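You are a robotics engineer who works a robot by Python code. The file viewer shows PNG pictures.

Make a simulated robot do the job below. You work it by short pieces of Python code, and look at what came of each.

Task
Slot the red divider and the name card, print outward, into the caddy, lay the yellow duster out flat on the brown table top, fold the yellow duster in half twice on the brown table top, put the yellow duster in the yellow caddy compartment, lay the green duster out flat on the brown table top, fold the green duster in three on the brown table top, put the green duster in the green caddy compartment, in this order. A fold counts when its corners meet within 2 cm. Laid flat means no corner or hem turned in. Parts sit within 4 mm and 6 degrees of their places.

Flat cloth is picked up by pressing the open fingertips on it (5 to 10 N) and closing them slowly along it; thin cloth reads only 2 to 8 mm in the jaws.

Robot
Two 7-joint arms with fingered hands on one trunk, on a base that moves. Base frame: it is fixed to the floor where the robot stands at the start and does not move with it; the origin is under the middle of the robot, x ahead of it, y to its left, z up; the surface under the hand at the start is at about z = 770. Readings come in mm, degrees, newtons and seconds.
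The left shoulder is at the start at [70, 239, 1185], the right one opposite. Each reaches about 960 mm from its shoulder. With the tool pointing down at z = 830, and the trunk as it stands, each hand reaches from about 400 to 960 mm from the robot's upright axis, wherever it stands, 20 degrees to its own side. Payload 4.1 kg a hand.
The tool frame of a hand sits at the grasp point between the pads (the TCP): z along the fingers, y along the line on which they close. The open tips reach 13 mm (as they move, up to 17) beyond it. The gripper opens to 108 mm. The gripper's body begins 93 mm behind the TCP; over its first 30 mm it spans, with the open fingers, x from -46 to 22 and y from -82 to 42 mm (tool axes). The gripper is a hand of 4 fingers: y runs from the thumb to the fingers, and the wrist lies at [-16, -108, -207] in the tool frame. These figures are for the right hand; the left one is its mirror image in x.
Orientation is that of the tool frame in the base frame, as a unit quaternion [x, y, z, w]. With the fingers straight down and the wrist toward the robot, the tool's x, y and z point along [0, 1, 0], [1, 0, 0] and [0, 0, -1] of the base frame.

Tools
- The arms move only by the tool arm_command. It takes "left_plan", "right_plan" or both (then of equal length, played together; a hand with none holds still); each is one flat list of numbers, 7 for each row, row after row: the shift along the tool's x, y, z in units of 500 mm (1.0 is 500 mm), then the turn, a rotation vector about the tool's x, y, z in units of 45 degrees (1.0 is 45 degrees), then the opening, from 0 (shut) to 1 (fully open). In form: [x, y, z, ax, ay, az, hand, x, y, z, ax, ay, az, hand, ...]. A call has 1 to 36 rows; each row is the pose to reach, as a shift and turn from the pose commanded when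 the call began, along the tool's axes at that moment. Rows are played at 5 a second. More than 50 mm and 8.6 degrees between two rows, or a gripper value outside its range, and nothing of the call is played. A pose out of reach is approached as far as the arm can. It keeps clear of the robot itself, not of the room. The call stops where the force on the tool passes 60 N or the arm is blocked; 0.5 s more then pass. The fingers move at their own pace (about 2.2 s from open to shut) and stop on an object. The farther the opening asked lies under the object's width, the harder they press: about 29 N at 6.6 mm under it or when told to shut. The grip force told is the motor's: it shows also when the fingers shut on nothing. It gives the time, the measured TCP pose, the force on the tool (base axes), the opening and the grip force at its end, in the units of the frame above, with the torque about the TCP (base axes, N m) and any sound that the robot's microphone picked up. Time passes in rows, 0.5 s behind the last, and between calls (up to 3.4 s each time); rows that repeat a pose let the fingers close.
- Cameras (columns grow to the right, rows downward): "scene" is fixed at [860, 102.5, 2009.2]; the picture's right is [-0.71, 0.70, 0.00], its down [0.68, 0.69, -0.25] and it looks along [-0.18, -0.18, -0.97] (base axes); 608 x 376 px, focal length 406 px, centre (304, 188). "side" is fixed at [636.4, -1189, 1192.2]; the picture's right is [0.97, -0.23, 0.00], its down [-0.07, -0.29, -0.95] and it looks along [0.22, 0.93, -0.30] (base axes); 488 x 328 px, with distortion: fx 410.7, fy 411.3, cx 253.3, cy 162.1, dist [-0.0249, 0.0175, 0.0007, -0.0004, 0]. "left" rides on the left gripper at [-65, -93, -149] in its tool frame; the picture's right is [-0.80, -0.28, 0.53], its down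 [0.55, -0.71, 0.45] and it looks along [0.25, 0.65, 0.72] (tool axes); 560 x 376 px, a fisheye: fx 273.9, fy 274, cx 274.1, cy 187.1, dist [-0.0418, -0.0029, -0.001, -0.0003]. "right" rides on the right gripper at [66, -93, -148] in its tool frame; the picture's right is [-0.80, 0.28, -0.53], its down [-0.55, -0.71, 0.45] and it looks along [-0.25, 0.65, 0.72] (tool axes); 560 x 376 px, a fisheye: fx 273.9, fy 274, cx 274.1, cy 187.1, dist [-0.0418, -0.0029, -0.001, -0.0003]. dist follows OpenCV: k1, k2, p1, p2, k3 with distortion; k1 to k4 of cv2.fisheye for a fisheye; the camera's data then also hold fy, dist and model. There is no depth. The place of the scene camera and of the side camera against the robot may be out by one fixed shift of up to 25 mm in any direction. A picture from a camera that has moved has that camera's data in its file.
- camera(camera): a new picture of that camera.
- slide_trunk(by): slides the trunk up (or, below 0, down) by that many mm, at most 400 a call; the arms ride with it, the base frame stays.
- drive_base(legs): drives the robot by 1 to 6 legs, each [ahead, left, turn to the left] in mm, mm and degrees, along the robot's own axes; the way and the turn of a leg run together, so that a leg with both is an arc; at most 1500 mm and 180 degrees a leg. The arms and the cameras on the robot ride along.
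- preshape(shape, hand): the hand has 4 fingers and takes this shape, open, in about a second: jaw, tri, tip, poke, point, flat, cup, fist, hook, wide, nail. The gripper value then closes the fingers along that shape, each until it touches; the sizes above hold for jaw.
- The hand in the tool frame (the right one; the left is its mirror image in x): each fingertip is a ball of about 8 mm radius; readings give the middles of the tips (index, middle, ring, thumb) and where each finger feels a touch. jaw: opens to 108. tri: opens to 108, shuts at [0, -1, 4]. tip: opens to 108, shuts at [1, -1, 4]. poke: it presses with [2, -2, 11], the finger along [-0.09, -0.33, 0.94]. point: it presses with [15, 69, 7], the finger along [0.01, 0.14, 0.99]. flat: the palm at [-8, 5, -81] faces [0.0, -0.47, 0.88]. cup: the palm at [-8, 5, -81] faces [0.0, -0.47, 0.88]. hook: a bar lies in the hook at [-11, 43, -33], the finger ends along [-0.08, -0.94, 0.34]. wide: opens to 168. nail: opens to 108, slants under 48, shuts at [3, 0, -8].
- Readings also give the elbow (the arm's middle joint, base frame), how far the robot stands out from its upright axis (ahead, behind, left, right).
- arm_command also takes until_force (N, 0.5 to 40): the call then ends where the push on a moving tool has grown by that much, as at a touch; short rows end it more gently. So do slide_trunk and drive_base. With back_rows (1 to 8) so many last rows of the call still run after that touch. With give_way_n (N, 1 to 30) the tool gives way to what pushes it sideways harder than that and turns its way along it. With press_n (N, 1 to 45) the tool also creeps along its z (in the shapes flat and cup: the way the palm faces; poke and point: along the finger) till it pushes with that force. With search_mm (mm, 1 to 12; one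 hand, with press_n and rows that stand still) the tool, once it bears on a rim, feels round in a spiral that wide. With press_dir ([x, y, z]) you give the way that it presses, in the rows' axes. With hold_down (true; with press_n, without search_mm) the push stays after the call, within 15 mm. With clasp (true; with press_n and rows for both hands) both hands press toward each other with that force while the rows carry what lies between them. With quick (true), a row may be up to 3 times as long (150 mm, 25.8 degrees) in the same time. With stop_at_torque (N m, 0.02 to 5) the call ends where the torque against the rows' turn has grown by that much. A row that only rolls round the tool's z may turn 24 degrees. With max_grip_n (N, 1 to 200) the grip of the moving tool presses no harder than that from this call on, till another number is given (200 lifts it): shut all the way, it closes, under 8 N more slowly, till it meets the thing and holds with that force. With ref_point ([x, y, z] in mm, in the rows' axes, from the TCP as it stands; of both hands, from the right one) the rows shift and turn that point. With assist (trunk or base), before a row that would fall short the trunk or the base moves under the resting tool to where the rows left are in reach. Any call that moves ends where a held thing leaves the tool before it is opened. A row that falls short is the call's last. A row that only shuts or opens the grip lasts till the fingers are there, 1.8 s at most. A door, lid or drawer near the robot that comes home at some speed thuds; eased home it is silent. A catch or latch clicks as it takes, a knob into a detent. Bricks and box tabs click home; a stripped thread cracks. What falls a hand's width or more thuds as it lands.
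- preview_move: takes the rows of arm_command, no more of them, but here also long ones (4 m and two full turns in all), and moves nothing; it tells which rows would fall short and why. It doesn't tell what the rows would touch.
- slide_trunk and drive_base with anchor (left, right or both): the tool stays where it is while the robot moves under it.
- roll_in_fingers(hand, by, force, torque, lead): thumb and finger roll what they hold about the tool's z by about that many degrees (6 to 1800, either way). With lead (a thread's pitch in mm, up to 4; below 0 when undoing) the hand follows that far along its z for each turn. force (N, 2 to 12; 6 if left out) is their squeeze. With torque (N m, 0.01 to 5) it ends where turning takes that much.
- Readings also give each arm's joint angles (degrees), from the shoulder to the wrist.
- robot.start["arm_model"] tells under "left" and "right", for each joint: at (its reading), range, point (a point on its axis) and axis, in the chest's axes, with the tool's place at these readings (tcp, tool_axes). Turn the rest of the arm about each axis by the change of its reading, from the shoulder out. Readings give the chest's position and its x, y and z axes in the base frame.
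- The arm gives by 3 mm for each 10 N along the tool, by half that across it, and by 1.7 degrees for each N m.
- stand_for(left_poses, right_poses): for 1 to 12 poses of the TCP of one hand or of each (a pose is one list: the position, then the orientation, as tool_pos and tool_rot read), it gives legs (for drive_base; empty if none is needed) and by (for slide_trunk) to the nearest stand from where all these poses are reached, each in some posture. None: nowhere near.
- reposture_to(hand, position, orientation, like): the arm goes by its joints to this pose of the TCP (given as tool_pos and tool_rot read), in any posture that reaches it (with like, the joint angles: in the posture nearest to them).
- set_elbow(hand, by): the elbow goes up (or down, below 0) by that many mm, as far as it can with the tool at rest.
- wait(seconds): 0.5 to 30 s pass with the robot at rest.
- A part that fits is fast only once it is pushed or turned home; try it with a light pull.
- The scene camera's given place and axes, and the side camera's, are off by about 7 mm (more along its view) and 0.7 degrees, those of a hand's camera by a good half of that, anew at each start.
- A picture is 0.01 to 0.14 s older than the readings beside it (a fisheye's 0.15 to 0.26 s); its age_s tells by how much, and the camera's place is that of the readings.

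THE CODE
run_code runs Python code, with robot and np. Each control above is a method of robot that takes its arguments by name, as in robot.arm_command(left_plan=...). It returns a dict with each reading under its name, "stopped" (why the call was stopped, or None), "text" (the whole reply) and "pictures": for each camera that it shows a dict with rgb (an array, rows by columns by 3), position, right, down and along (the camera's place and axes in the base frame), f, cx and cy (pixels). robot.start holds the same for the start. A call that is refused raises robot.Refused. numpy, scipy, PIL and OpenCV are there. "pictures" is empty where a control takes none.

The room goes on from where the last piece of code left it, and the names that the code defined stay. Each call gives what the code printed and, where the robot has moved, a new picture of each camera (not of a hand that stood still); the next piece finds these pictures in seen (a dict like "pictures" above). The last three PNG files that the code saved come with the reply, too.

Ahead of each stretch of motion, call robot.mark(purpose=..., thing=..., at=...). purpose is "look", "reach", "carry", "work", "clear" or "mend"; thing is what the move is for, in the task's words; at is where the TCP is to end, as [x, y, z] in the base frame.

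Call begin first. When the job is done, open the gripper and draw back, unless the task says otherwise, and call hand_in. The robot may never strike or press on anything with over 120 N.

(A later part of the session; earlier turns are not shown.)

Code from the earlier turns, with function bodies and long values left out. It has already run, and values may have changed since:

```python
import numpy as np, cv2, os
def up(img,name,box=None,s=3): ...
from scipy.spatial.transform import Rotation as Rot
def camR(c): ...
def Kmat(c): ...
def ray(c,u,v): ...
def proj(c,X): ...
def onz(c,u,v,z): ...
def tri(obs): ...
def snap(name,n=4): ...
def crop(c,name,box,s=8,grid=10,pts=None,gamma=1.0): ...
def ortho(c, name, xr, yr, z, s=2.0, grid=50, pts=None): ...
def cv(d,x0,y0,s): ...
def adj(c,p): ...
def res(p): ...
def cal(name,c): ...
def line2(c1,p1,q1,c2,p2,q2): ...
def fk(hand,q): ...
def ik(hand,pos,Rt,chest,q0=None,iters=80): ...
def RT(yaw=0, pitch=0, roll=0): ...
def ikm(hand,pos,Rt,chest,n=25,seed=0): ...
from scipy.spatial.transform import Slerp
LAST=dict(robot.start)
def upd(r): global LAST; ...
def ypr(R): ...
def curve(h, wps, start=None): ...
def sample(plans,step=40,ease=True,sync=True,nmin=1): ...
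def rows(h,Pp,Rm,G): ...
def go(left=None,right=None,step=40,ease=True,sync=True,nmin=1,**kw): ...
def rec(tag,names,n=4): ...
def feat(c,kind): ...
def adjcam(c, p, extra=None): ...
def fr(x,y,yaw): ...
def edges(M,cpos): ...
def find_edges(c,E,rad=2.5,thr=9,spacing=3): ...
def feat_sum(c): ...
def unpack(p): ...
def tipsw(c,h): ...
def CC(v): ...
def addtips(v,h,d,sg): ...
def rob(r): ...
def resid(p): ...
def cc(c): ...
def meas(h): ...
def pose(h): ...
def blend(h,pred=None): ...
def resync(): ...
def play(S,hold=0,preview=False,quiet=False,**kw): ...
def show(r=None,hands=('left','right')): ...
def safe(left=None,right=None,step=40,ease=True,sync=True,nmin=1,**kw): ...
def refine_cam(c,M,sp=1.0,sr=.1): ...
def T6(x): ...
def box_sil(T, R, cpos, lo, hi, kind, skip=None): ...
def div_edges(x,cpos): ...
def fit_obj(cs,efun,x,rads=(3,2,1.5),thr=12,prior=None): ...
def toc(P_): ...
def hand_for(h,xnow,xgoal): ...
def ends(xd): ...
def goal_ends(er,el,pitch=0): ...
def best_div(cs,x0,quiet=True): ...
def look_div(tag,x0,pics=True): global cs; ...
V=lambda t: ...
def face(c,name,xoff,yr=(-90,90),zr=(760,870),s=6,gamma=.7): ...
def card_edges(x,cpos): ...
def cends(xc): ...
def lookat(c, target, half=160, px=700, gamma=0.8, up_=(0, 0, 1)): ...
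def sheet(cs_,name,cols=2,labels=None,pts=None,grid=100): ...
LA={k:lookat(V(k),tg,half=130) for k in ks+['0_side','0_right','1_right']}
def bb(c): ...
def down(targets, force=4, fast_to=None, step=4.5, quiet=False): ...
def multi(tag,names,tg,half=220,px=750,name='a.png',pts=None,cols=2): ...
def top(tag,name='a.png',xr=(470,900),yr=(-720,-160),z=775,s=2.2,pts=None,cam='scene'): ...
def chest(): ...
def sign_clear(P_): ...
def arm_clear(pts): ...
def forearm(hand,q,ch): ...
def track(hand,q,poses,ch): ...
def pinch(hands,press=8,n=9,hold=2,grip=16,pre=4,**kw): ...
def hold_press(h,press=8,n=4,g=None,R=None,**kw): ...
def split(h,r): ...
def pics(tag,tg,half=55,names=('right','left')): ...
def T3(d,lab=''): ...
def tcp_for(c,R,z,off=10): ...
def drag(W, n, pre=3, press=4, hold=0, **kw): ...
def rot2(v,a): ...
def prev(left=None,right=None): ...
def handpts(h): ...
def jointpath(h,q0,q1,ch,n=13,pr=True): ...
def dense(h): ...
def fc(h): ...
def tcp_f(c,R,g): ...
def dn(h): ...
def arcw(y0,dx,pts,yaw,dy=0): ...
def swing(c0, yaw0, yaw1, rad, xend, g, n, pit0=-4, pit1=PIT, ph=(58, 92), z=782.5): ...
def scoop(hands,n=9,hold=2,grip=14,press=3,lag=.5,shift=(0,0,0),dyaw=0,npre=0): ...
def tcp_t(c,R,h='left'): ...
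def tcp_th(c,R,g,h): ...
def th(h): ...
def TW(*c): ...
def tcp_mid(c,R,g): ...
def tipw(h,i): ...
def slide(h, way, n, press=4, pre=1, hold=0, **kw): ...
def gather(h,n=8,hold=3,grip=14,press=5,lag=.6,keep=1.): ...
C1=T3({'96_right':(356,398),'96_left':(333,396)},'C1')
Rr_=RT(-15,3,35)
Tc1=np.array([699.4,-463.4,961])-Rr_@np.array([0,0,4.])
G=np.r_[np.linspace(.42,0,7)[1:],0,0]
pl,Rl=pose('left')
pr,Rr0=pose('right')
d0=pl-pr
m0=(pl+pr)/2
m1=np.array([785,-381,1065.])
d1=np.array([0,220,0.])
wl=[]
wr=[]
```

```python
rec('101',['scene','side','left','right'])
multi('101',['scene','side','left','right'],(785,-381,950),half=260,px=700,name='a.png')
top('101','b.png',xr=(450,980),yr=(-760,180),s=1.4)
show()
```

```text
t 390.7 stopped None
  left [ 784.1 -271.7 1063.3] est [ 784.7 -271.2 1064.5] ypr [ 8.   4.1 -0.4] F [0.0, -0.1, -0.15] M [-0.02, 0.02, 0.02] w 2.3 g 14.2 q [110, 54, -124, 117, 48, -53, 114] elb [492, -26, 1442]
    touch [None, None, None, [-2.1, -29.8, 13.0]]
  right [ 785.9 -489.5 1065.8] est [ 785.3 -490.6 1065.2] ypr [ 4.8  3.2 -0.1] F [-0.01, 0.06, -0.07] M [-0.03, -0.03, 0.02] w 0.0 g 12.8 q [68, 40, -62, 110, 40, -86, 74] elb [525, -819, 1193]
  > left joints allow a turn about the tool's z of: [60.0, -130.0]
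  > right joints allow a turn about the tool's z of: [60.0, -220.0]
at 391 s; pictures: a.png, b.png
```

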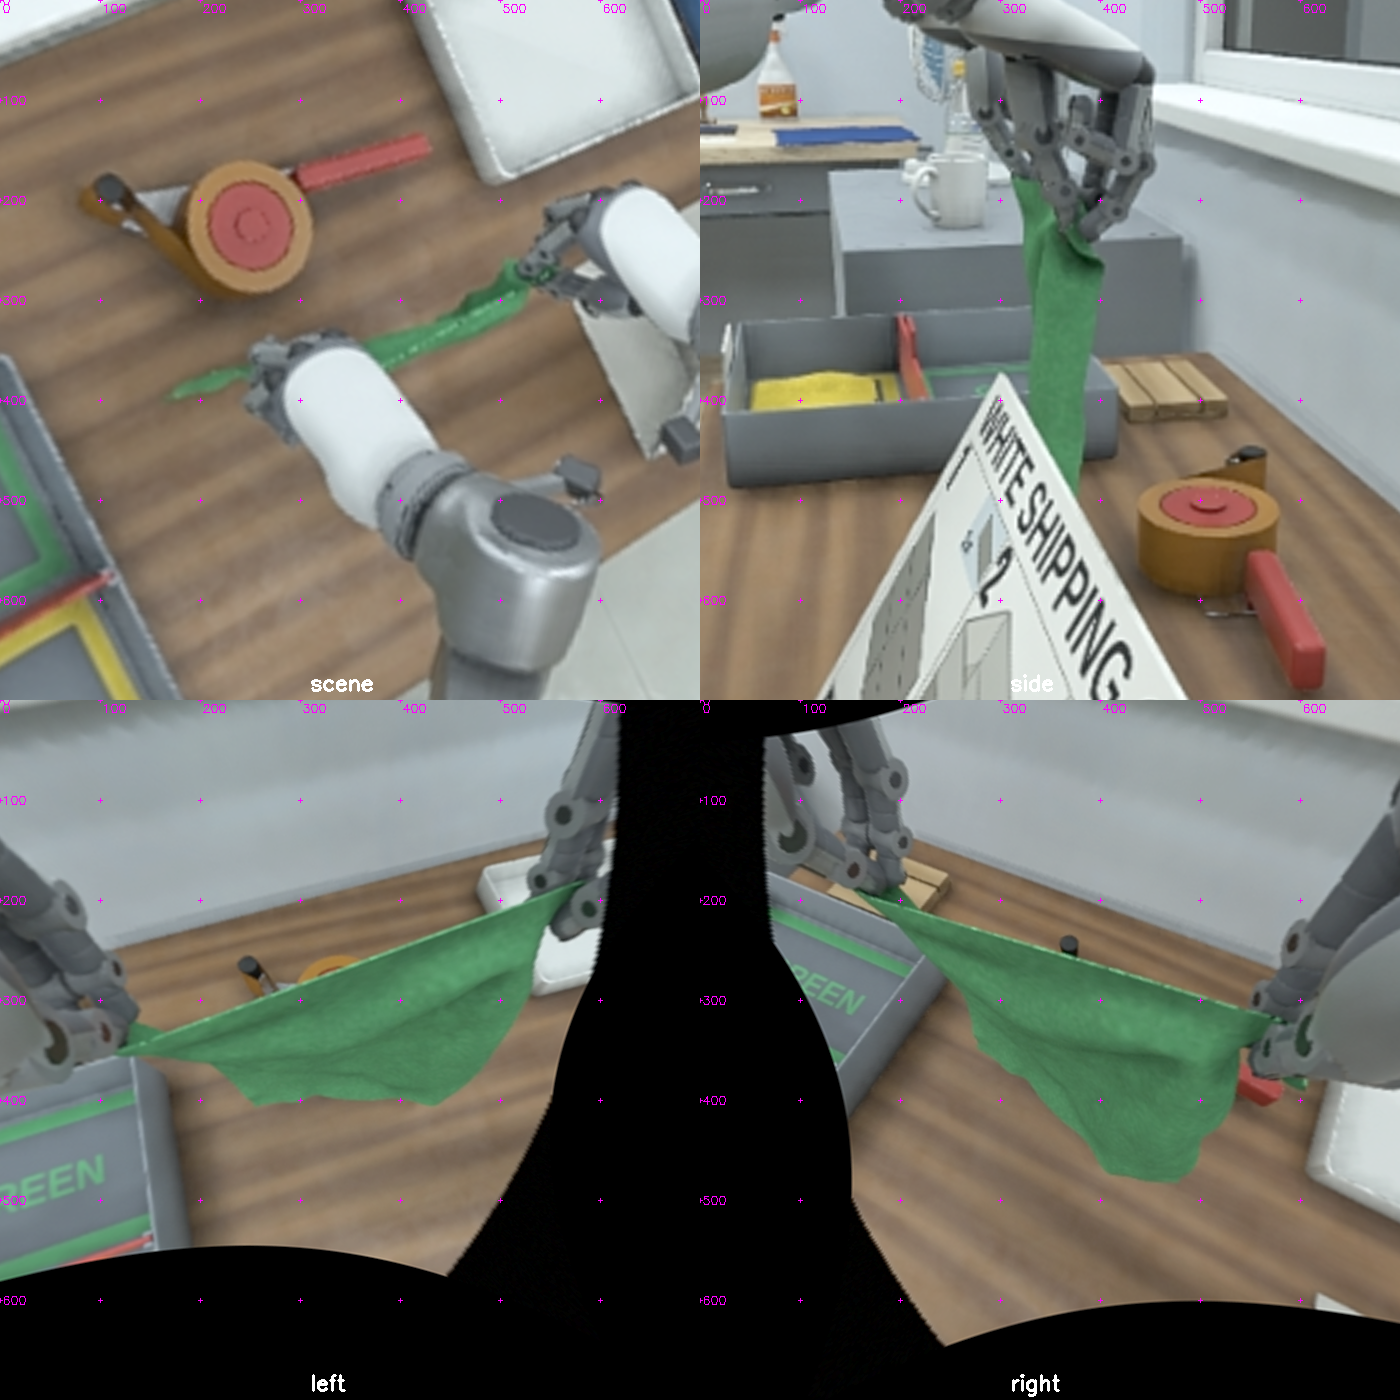

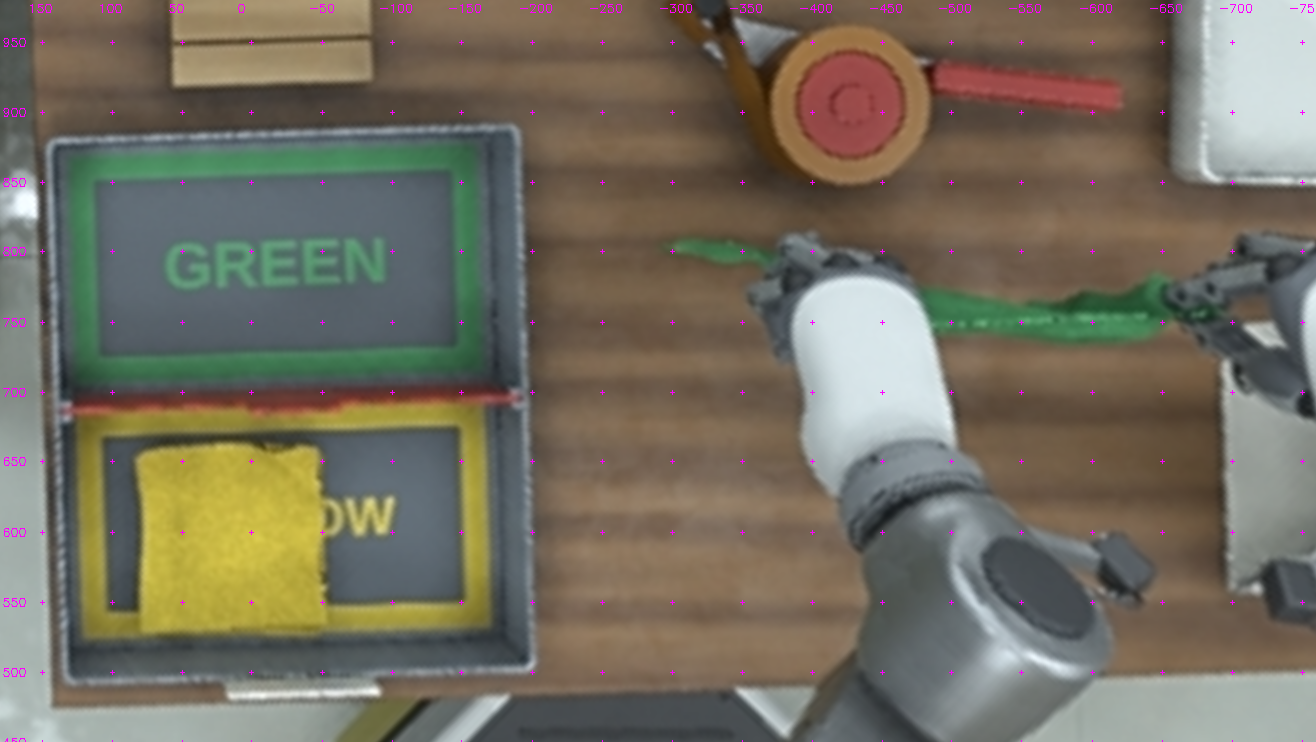

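```python
path=[(798,1052,5),(804,1028,7),(780,998,10),(726,953,15),(660,890,21),(602,838,26),(562,808,30),(528,796,32)]
def lw(y0,y1,yaw0,yaw1):
    n=len(path); return [((x,y0+(y1-y0)*(i+1)/n,z),RT(yaw0+(yaw1-yaw0)*(i+1)/n,p),0) for i,(x,z,p) in enumerate(path)]
WL=lw(-271.2,-271,8,2); WR=lw(-490.6,-490.5,5,2)
S=sample({'left':WL,'right':WR},20,True,True,1)
ok=play(S,preview=True); print(ok)
track('left',np.array(LAST['left_joint angles']),[(w[0],w[1]) for w in WL],chest())
track('right',np.array(LAST['right_joint angles']),[(w[0],w[1]) for w in WR],chest())
```

```text
preview: 22 rows; every row is in reach
True
   (798, -271.175, 1052) [108, 52, -124, 113, 46, -51, 114] err 0 elb [ 504.  -32. 1428.] sign 457
   (804, -271.15, 1028) [104, 52, -124, 112, 40, -52, 117] err 0 elb [ 512.  -31. 1406.] sign 448
   (780, -271.125, 998) [100, 52, -124, 116, 29, -57, 124] err 0 elb [ 515.  -19. 1380.] sign 440
   (726, -271.1, 953) [92, 52, -126, 123, 13, -68, 133] err 0 elb [ 518.   -7. 1335.] sign 437
   (660, -271.075, 890) [81, 47, -130, 126, -3, -84, 141] err 0 elb [ 524.  -11. 1259.] sign 441
   (602, -271.05, 838) [71, 41, -135, 125, -14, -98, 145] err 0 elb [ 520.  -24. 1184.] sign 451
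   (562, -271.025, 808) [64, 37, -138, 122, -20, -106, 147] err 0 elb [ 507.  -35. 1133.] sign 462
   (528, -271.0, 796) [60, 34, -141, 121, -24, -112, 147] err 0 elb [ 496.  -42. 1102.] sign 472
   (798, -490.58750000000003, 1052) [66, 40, -63, 108, 37, -83, 74] err 0 elb [ 526. -818. 1182.] sign 190
   (804, -490.57500000000005, 1028) [64, 39, -65, 107, 32, -81, 75] err 0 elb [ 522. -817. 1165.] sign 174
   (780, -490.5625, 998) [60, 39, -67, 111, 24, -81, 79] err 0 elb [ 507. -827. 1138.] sign 169
   (726, -490.55, 953) [52, 39, -72, 118, 8, -83, 86] err 0 elb [ 477. -841. 1094.] sign 170
   (660, -490.5375, 890) [42, 38, -81, 120, -12, -85, 93] err 0 elb [ 431. -848. 1038.] sign 186
   (602, -490.525, 838) [34, 36, -88, 118, -29, -86, 98] err 0 elb [ 388. -849.  998.] sign 207
   (562, -490.5125, 808) [29, 35, -93, 114, -40, -88, 103] err 0 elb [ 358. -846.  975.] sign 229
   (528, -490.5, 796) [26, 34, -96, 113, -46, -90, 105] err 0 elb [ 336. -844.  961.] sign 247
at 391 s; pictures: scene, side
```

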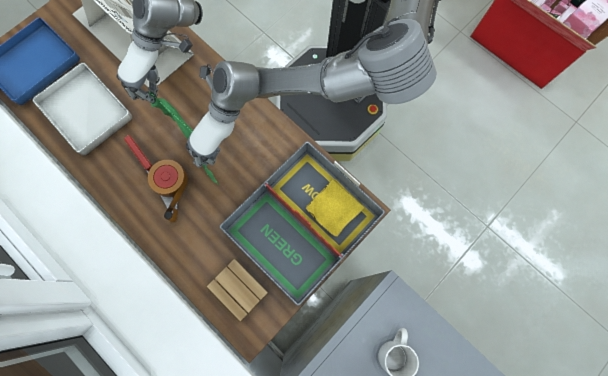

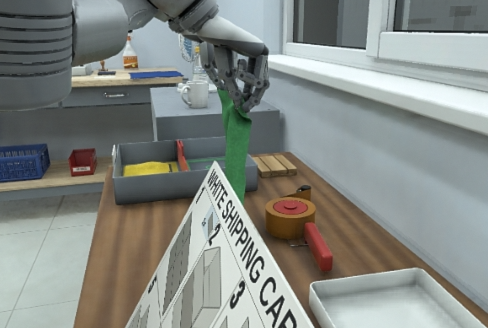

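```python
robot.mark(purpose='carry',thing='green duster',at=[528,-381,796])
r=play(S)
rec('102',['scene','side','left','right'])
multi('102',['scene','side','left','right'],(640,-381,775),half=220,px=700,name='a.png')
top('102','b.png',xr=(450,900),yr=(-620,-160),s=2.2)
```

```text
t 396.4 stopped None
  left [ 528.  -271.5  796.8] est [ 528.  -271.2  796.2] ypr [ 2.4 31.8 -0.2] F [0.0, -1.7, 0.4] M [0.0, 0.0, 0.06] w 2.4 g 13.9 q [41, 45, -116, 119, -40, -100, 125] elb [398, 38, 1046]
  right [ 527.2 -491.   797.3] est [ 527.8 -490.6  796.4] ypr [ 2.  32.   0.3] F [-0.6, 0.9, -0.8] M [-0.04, -0.02, -0.02] w 0.0 g 12.4 q [26, 34, -96, 114, -47, -90, 105] elb [333, -847, 965]
  > left joints allow a turn about the tool's z of: [130.0, -60.0]
  > right joints allow a turn about the tool's z of: [60.0, -210.0]
at 396 s; pictures: scene, right, left, side, a.png, b.png
```

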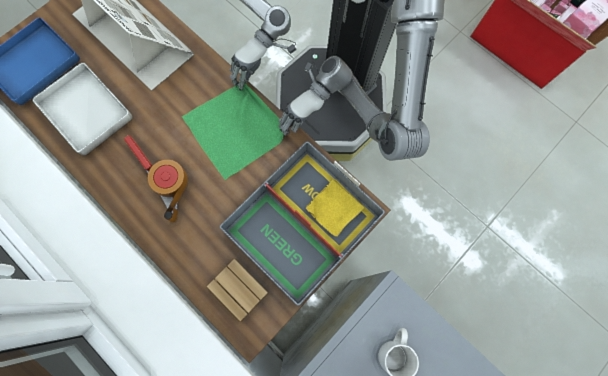

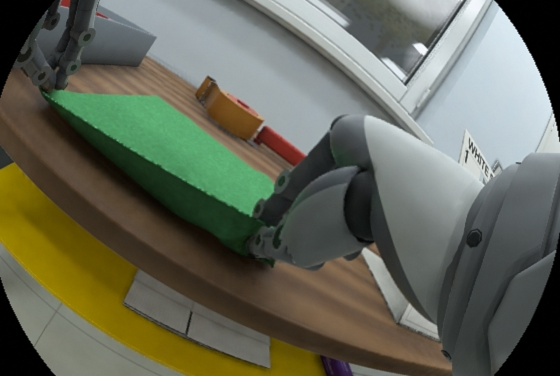

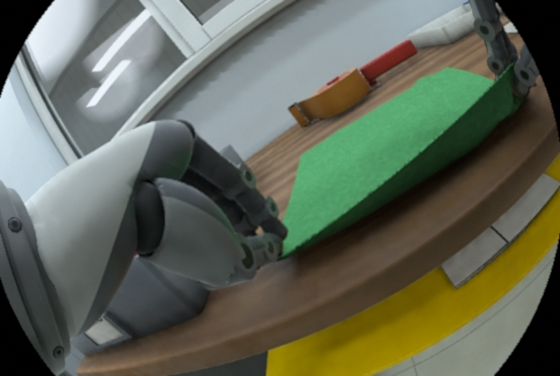

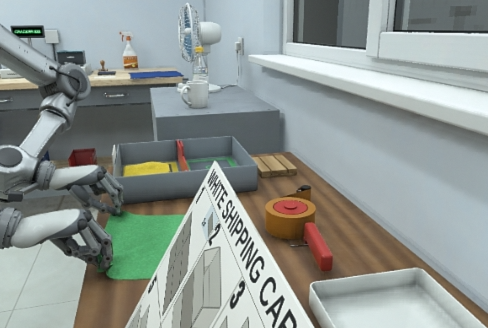

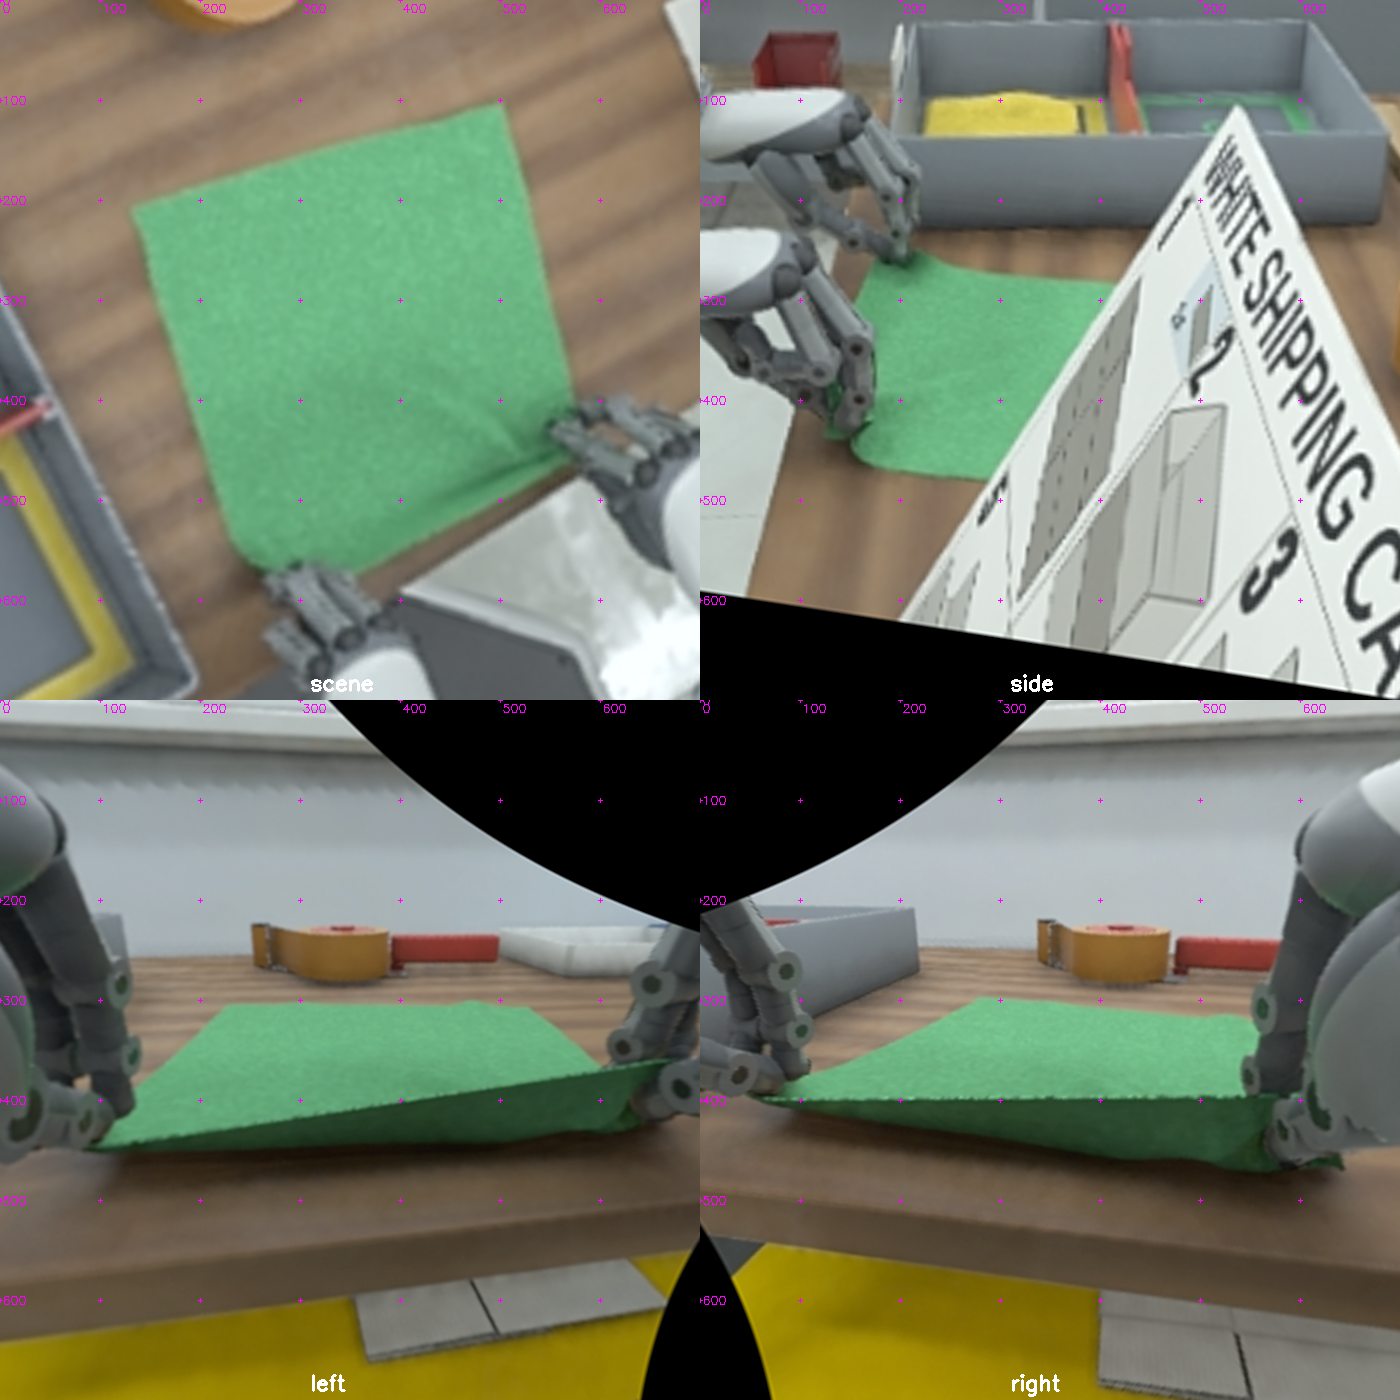

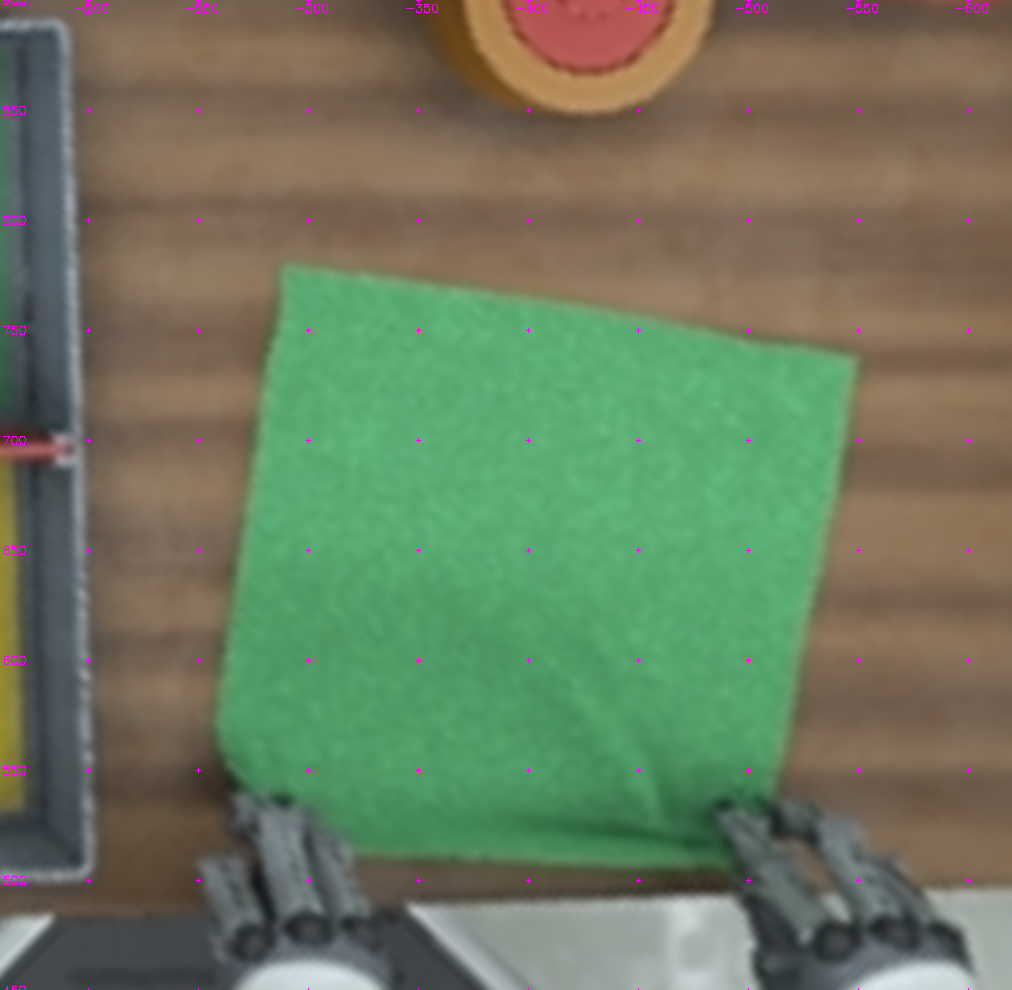

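```python
multi('102',['scene','side','left','right'],(528,-271,790),half=60,px=700,name='a.png')
multi('102',['scene','side','left','right'],(528,-491,790),half=60,px=700,name='b.png')
print(LAST['left_fingertips'],LAST['right_fingertips'])
```

```text
[[-8.6, 7.1, 4.0], [10.3, 4.2, 2.2], [26.4, -4.1, -71.0], [-3.0, 0.2, 0.2]] [[9.3, 5.3, 5.0], [-11.9, 1.1, 3.4], [-26.8, -4.0, -70.9], [1.1, -6.1, 3.5]]
at 396 s; pictures: a.png, b.png
```

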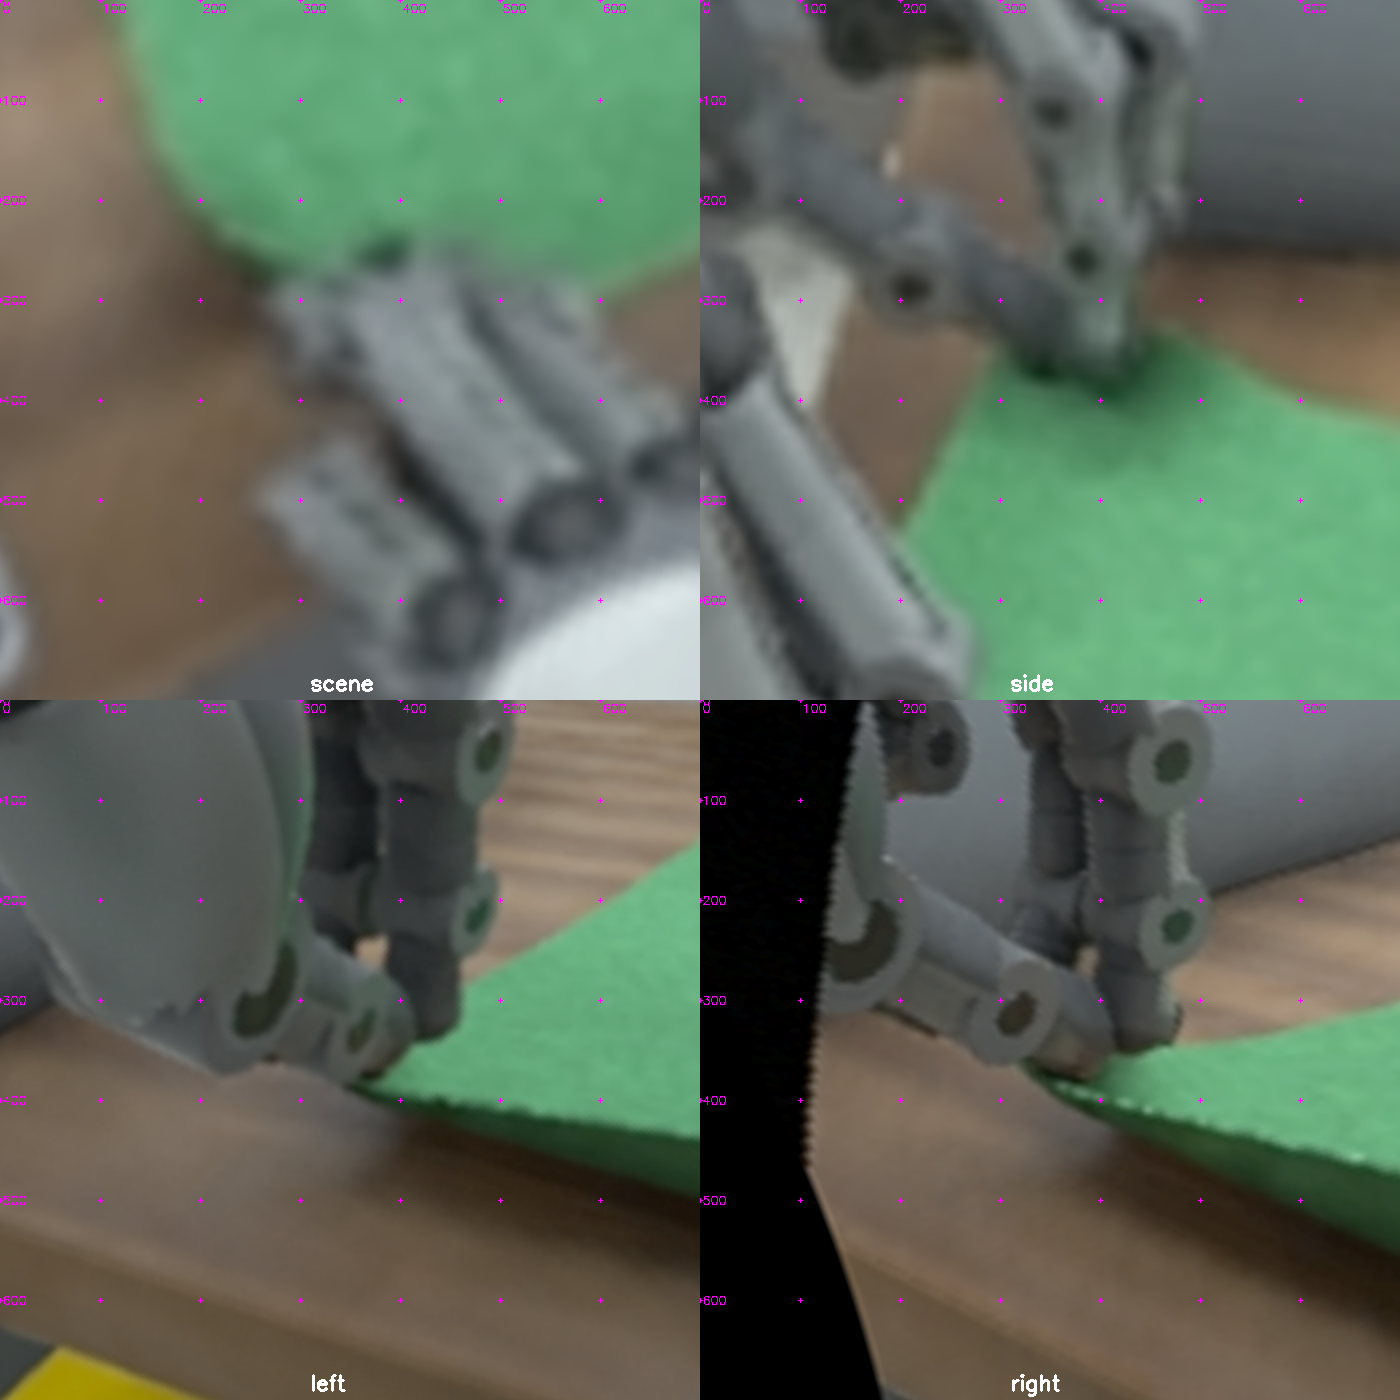

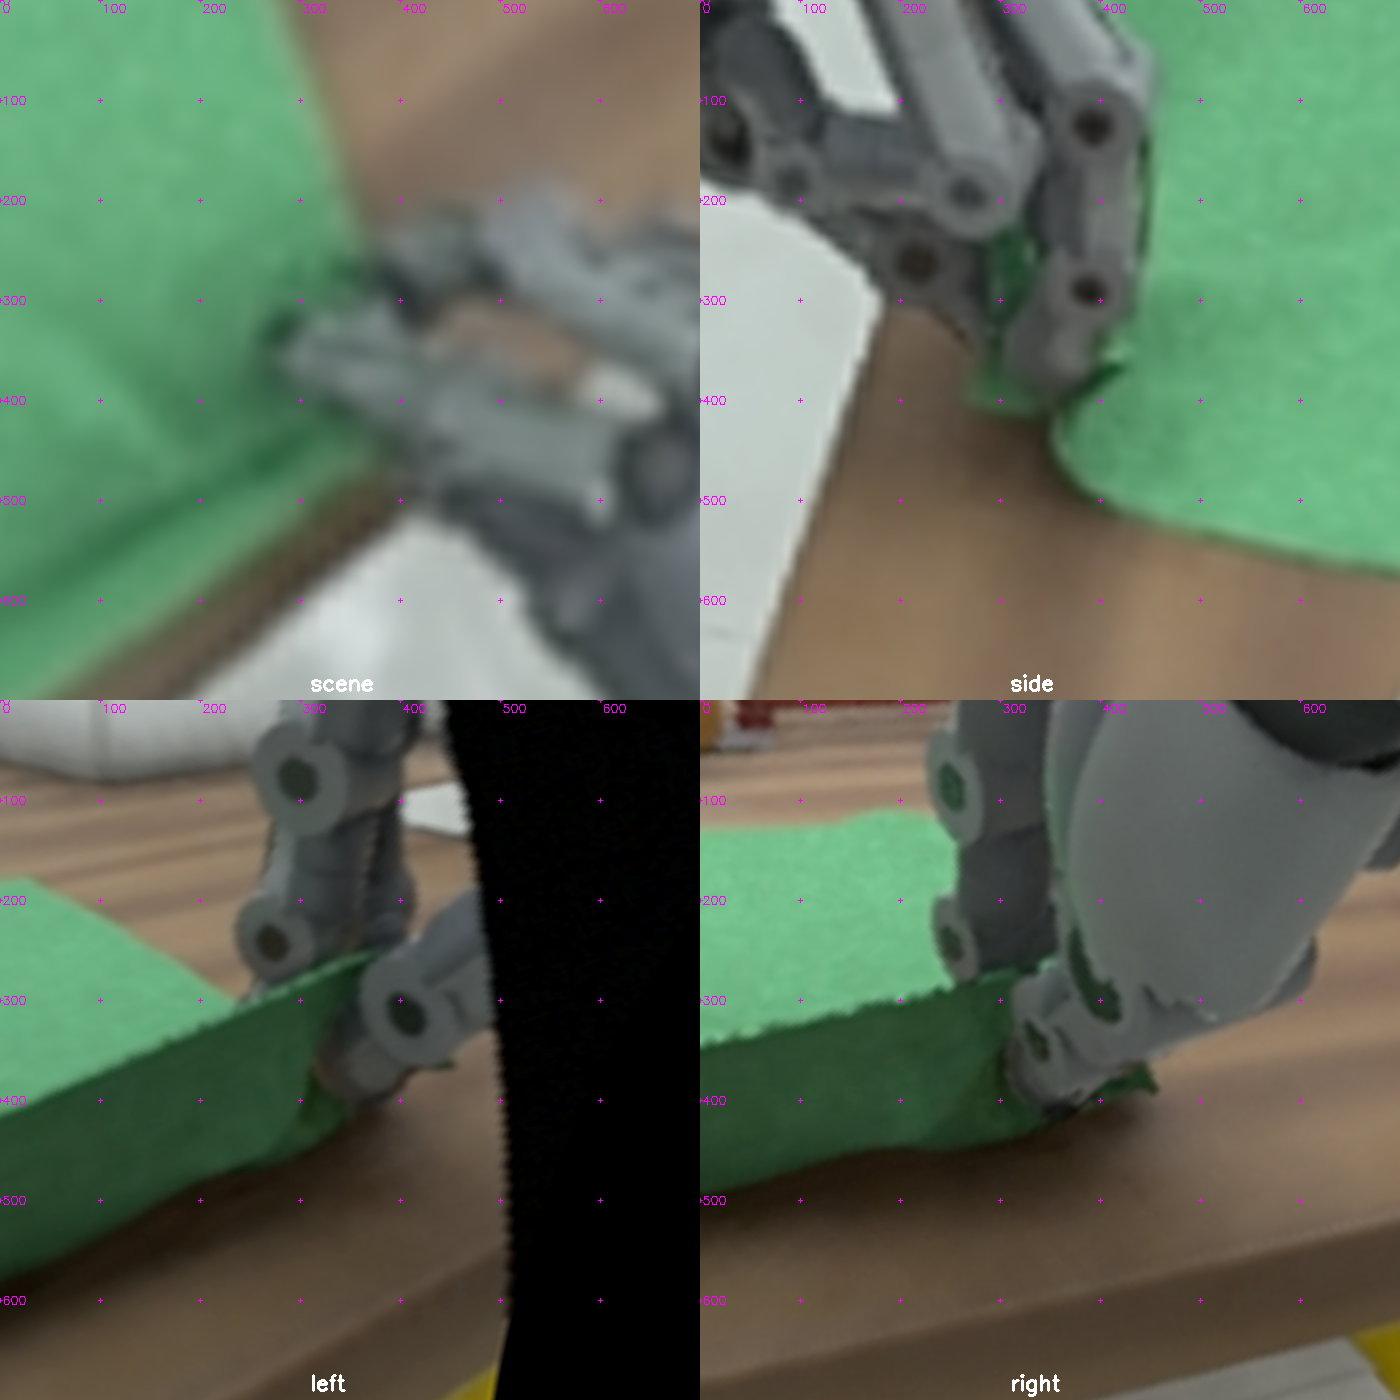

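```python
robot.mark(purpose='carry',thing='green duster',at=[528,-412,792])
r=safe(left=[((511,-303,792),RT(6,30,-14),0)],right=[((545,-519.5,793),RT(6,33,0),0)],step=7,nmin=7)
rec('103',['scene','side','left','right'])
multi('103',['scene','side','left','right'],(560,-411,775),half=180,px=700,name='a.png')
top('103','b.png',xr=(450,900),yr=(-620,-160),s=2.2)
```

```text
preview: 11 rows; every row is in reach
t 399.1 stopped None
  left [ 509.6 -303.   790.9] est [ 510.6 -303.   791.7] ypr [  5.9  30.1 -13.9] F [0.1, -0.3, 0.7] M [-0.02, 0.02, 0.02] w 2.4 g 13.8 q [38, 45, -115, 118, -46, -93, 134] elb [384, 40, 1038]
  right [ 543.7 -518.9  794. ] est [ 544.6 -519.3  793.3] ypr [ 5.6 33.1  0.4] F [0.4, 0.9, -0.4] M [-0.01, -0.02, 0.02] w 0.0 g 13.4 q [28, 40, -96, 113, -48, -83, 109] elb [340, -878, 991]
  > left joints allow a turn about the tool's z of: [170.0, -120.0]
  > right joints allow a turn about the tool's z of: [120.0, -140.0]
at 399 s; pictures: scene, right, left, side, a.png, b.png
```

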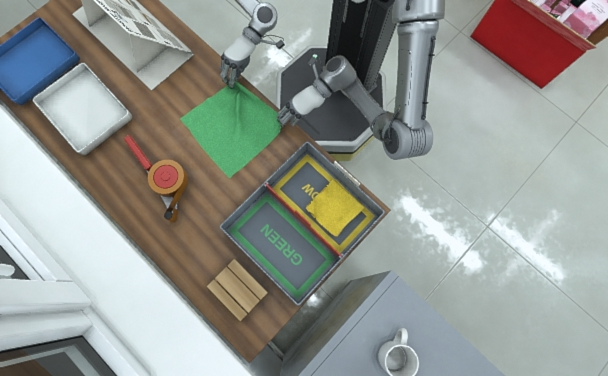

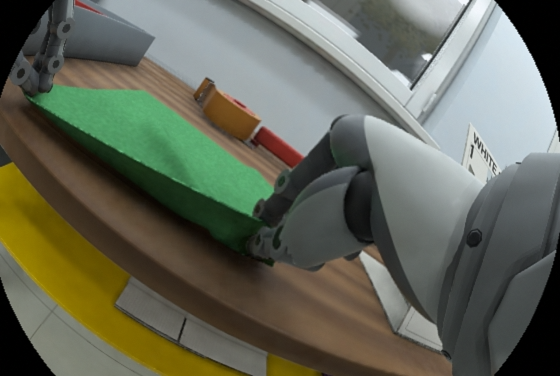

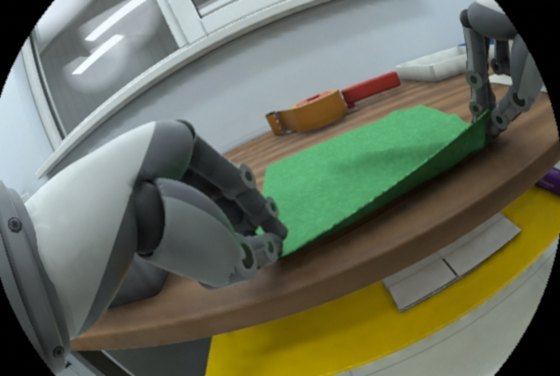

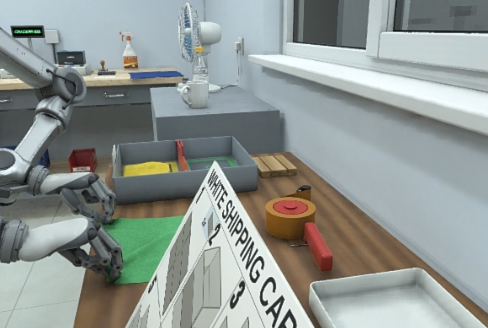

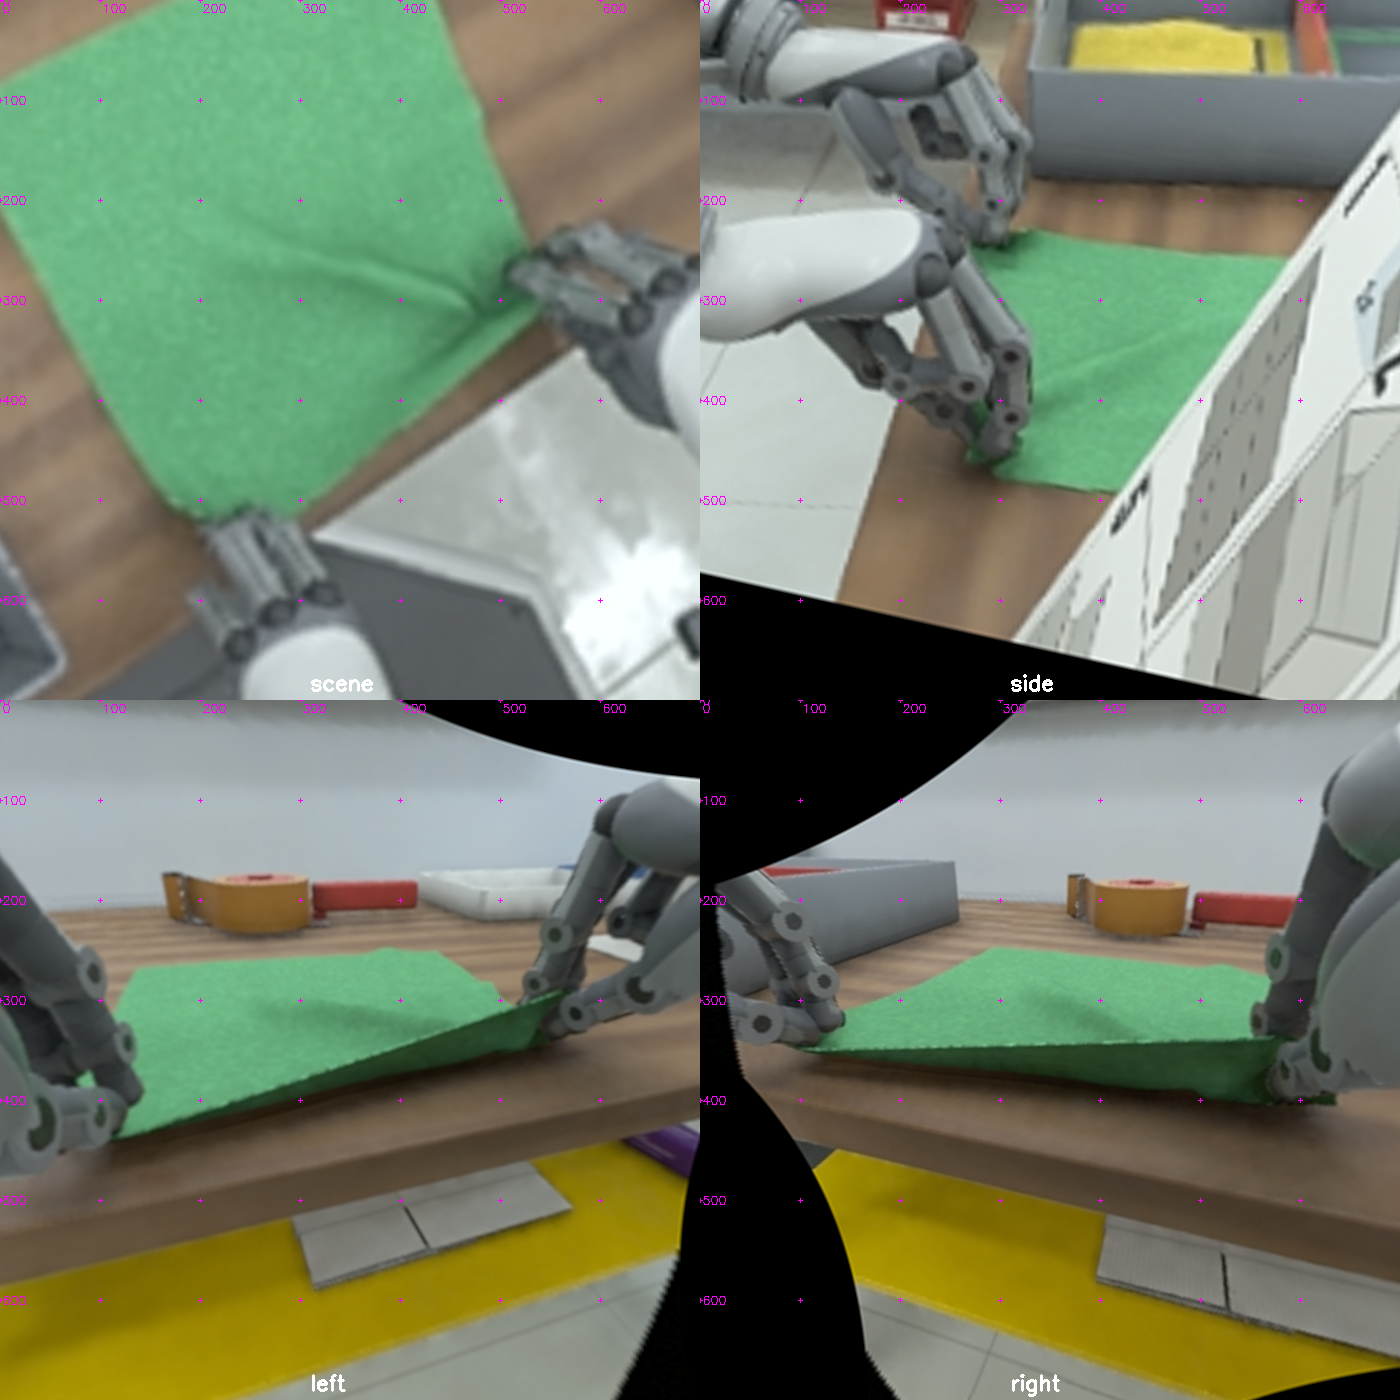

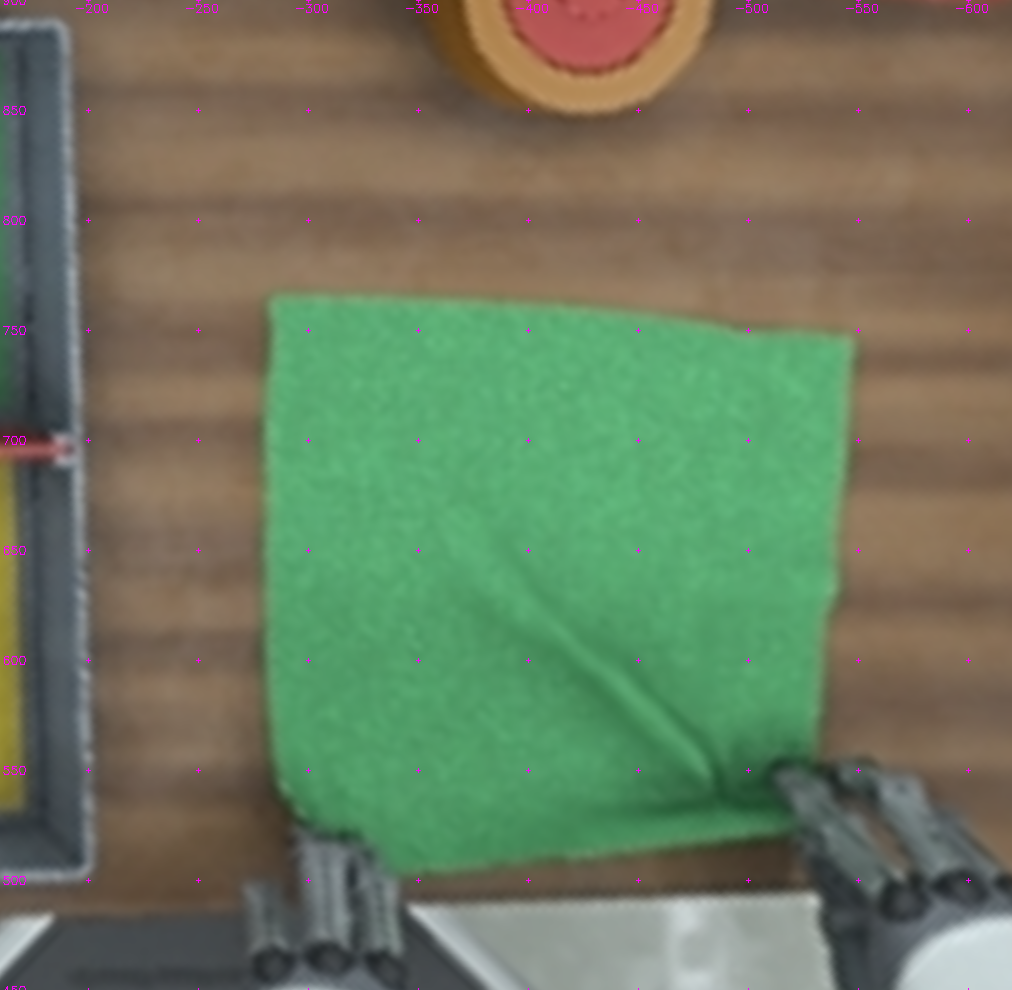

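```python
robot.mark(purpose='clear',thing='green duster',at=[505,-412,835])
pl,Rl=pose('left'); pr,Rr=pose('right')
# thumb path (x,z) for each row, opening
G=np.array([.07,.16,.25,.34,.43,.5,.5,.5,.5,.5,.5])
Gl=np.array([.02,.09,.18,.27,.36,.45,.5,.5,.5,.5,.5])
n=len(G)
SL=[];SR=[]
thl0=th('left'); thr0=th('right'); print(thl0,thr0)
dxl=np.array([0,0,0,0,0,0,-1,-3,-5,-6,-6.]); dzl=np.array([1,3,6,9,12,14,18,27,38,46,49.])
dxr=np.array([0,-2,-5,-8,-11,-14,-20,-28,-33,-35,-35.]); dzr=np.array([0,1,3,6,8.5,11,13,17,29,42,47.])
dyl=np.array([1,2,3,3,3,3,3,3,3,3,3.])*-1
u=np.clip((np.arange(1,n+1)-6)/5,0,1)
RL=Slerp([0,1],Rot.from_matrix([Rl,RT(3,34,-4)]))(u).as_matrix(); RR=Slerp([0,1],Rot.from_matrix([Rr,RT(3,35,0)]))(u).as_matrix()
PL=pl+np.c_[dxl,dyl,dzl]; PR=pr+np.c_[dxr,0*dxr,dzr]
for i in range(n):
    print(i,(PL[i]+RL[i]@[Gl[i]*7,-(Gl[i]*54+8),3]).round(0),(PR[i]+RR[i]@[-Gl[i]*7,-(Gl[i]*54+8),3]).round(0))
S={'left':(PL,RL,G),'right':(PR,RR,G)}
if play(S,preview=True): r=play(S)
rec('104',['scene','side','left','right'])
multi('104',['scene','side','left','right'],(560,-411,775),half=180,px=700,name='a.png')
top('104','b.png',xr=(450,900),yr=(-620,-160),s=2.2)
```

```text
[ 510.79703269 -305.95304748  792.22893417] [ 541.30543985 -518.54878824  787.04259522]
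0 [ 504. -305.  786.] [ 539. -520.  786.]
1 [ 501. -306.  786.] [ 534. -521.  785.]
2 [ 497. -307.  786.] [ 527. -522.  784.]
3 [ 493. -307.  786.] [ 520. -523.  784.]
4 [ 489. -307.  787.] [ 513. -524.  784.]
5 [ 484. -306.  786.] [ 506. -525.  784.]
6 [ 481. -306.  789.] [ 497. -525.  785.]
7 [ 480. -305.  797.] [ 490. -525.  788.]
8 [ 478. -305.  808.] [ 485. -525.  800.]
9 [ 477. -305.  816.] [ 483. -525.  813.]
10 [ 477. -304.  818.] [ 483. -524.  818.]
preview: 11 rows; every row is in reach
t 401.8 stopped None
  left [ 504.4 -305.7  840.8] est [ 504.5 -305.9  840.7] ypr [ 2.8 33.6 -3.8] F [-0.8, 0.9, 0.0] M [-0.01, -0.03, 0.01] w 53.7 g 0.0 q [36, 43, -111, 125, -46, -103, 117] elb [378, 34, 1022]
  right [ 509.8 -518.4  841.2] est [ 509.7 -519.   840.6] ypr [ 3.1 34.8 -0. ] F [-0.6, -0.5, -0.6] M [-0.02, -0.01, -0.01] w 50.0 g 0.0 q [25, 40, -97, 122, -51, -93, 102] elb [323, -877, 979]
  > left joints allow a turn about the tool's z of: [310.0, -60.0]
  > right joints allow a turn about the tool's z of: [60.0, -220.0]
at 402 s; pictures: scene, right, left, side, a.png, b.png
```

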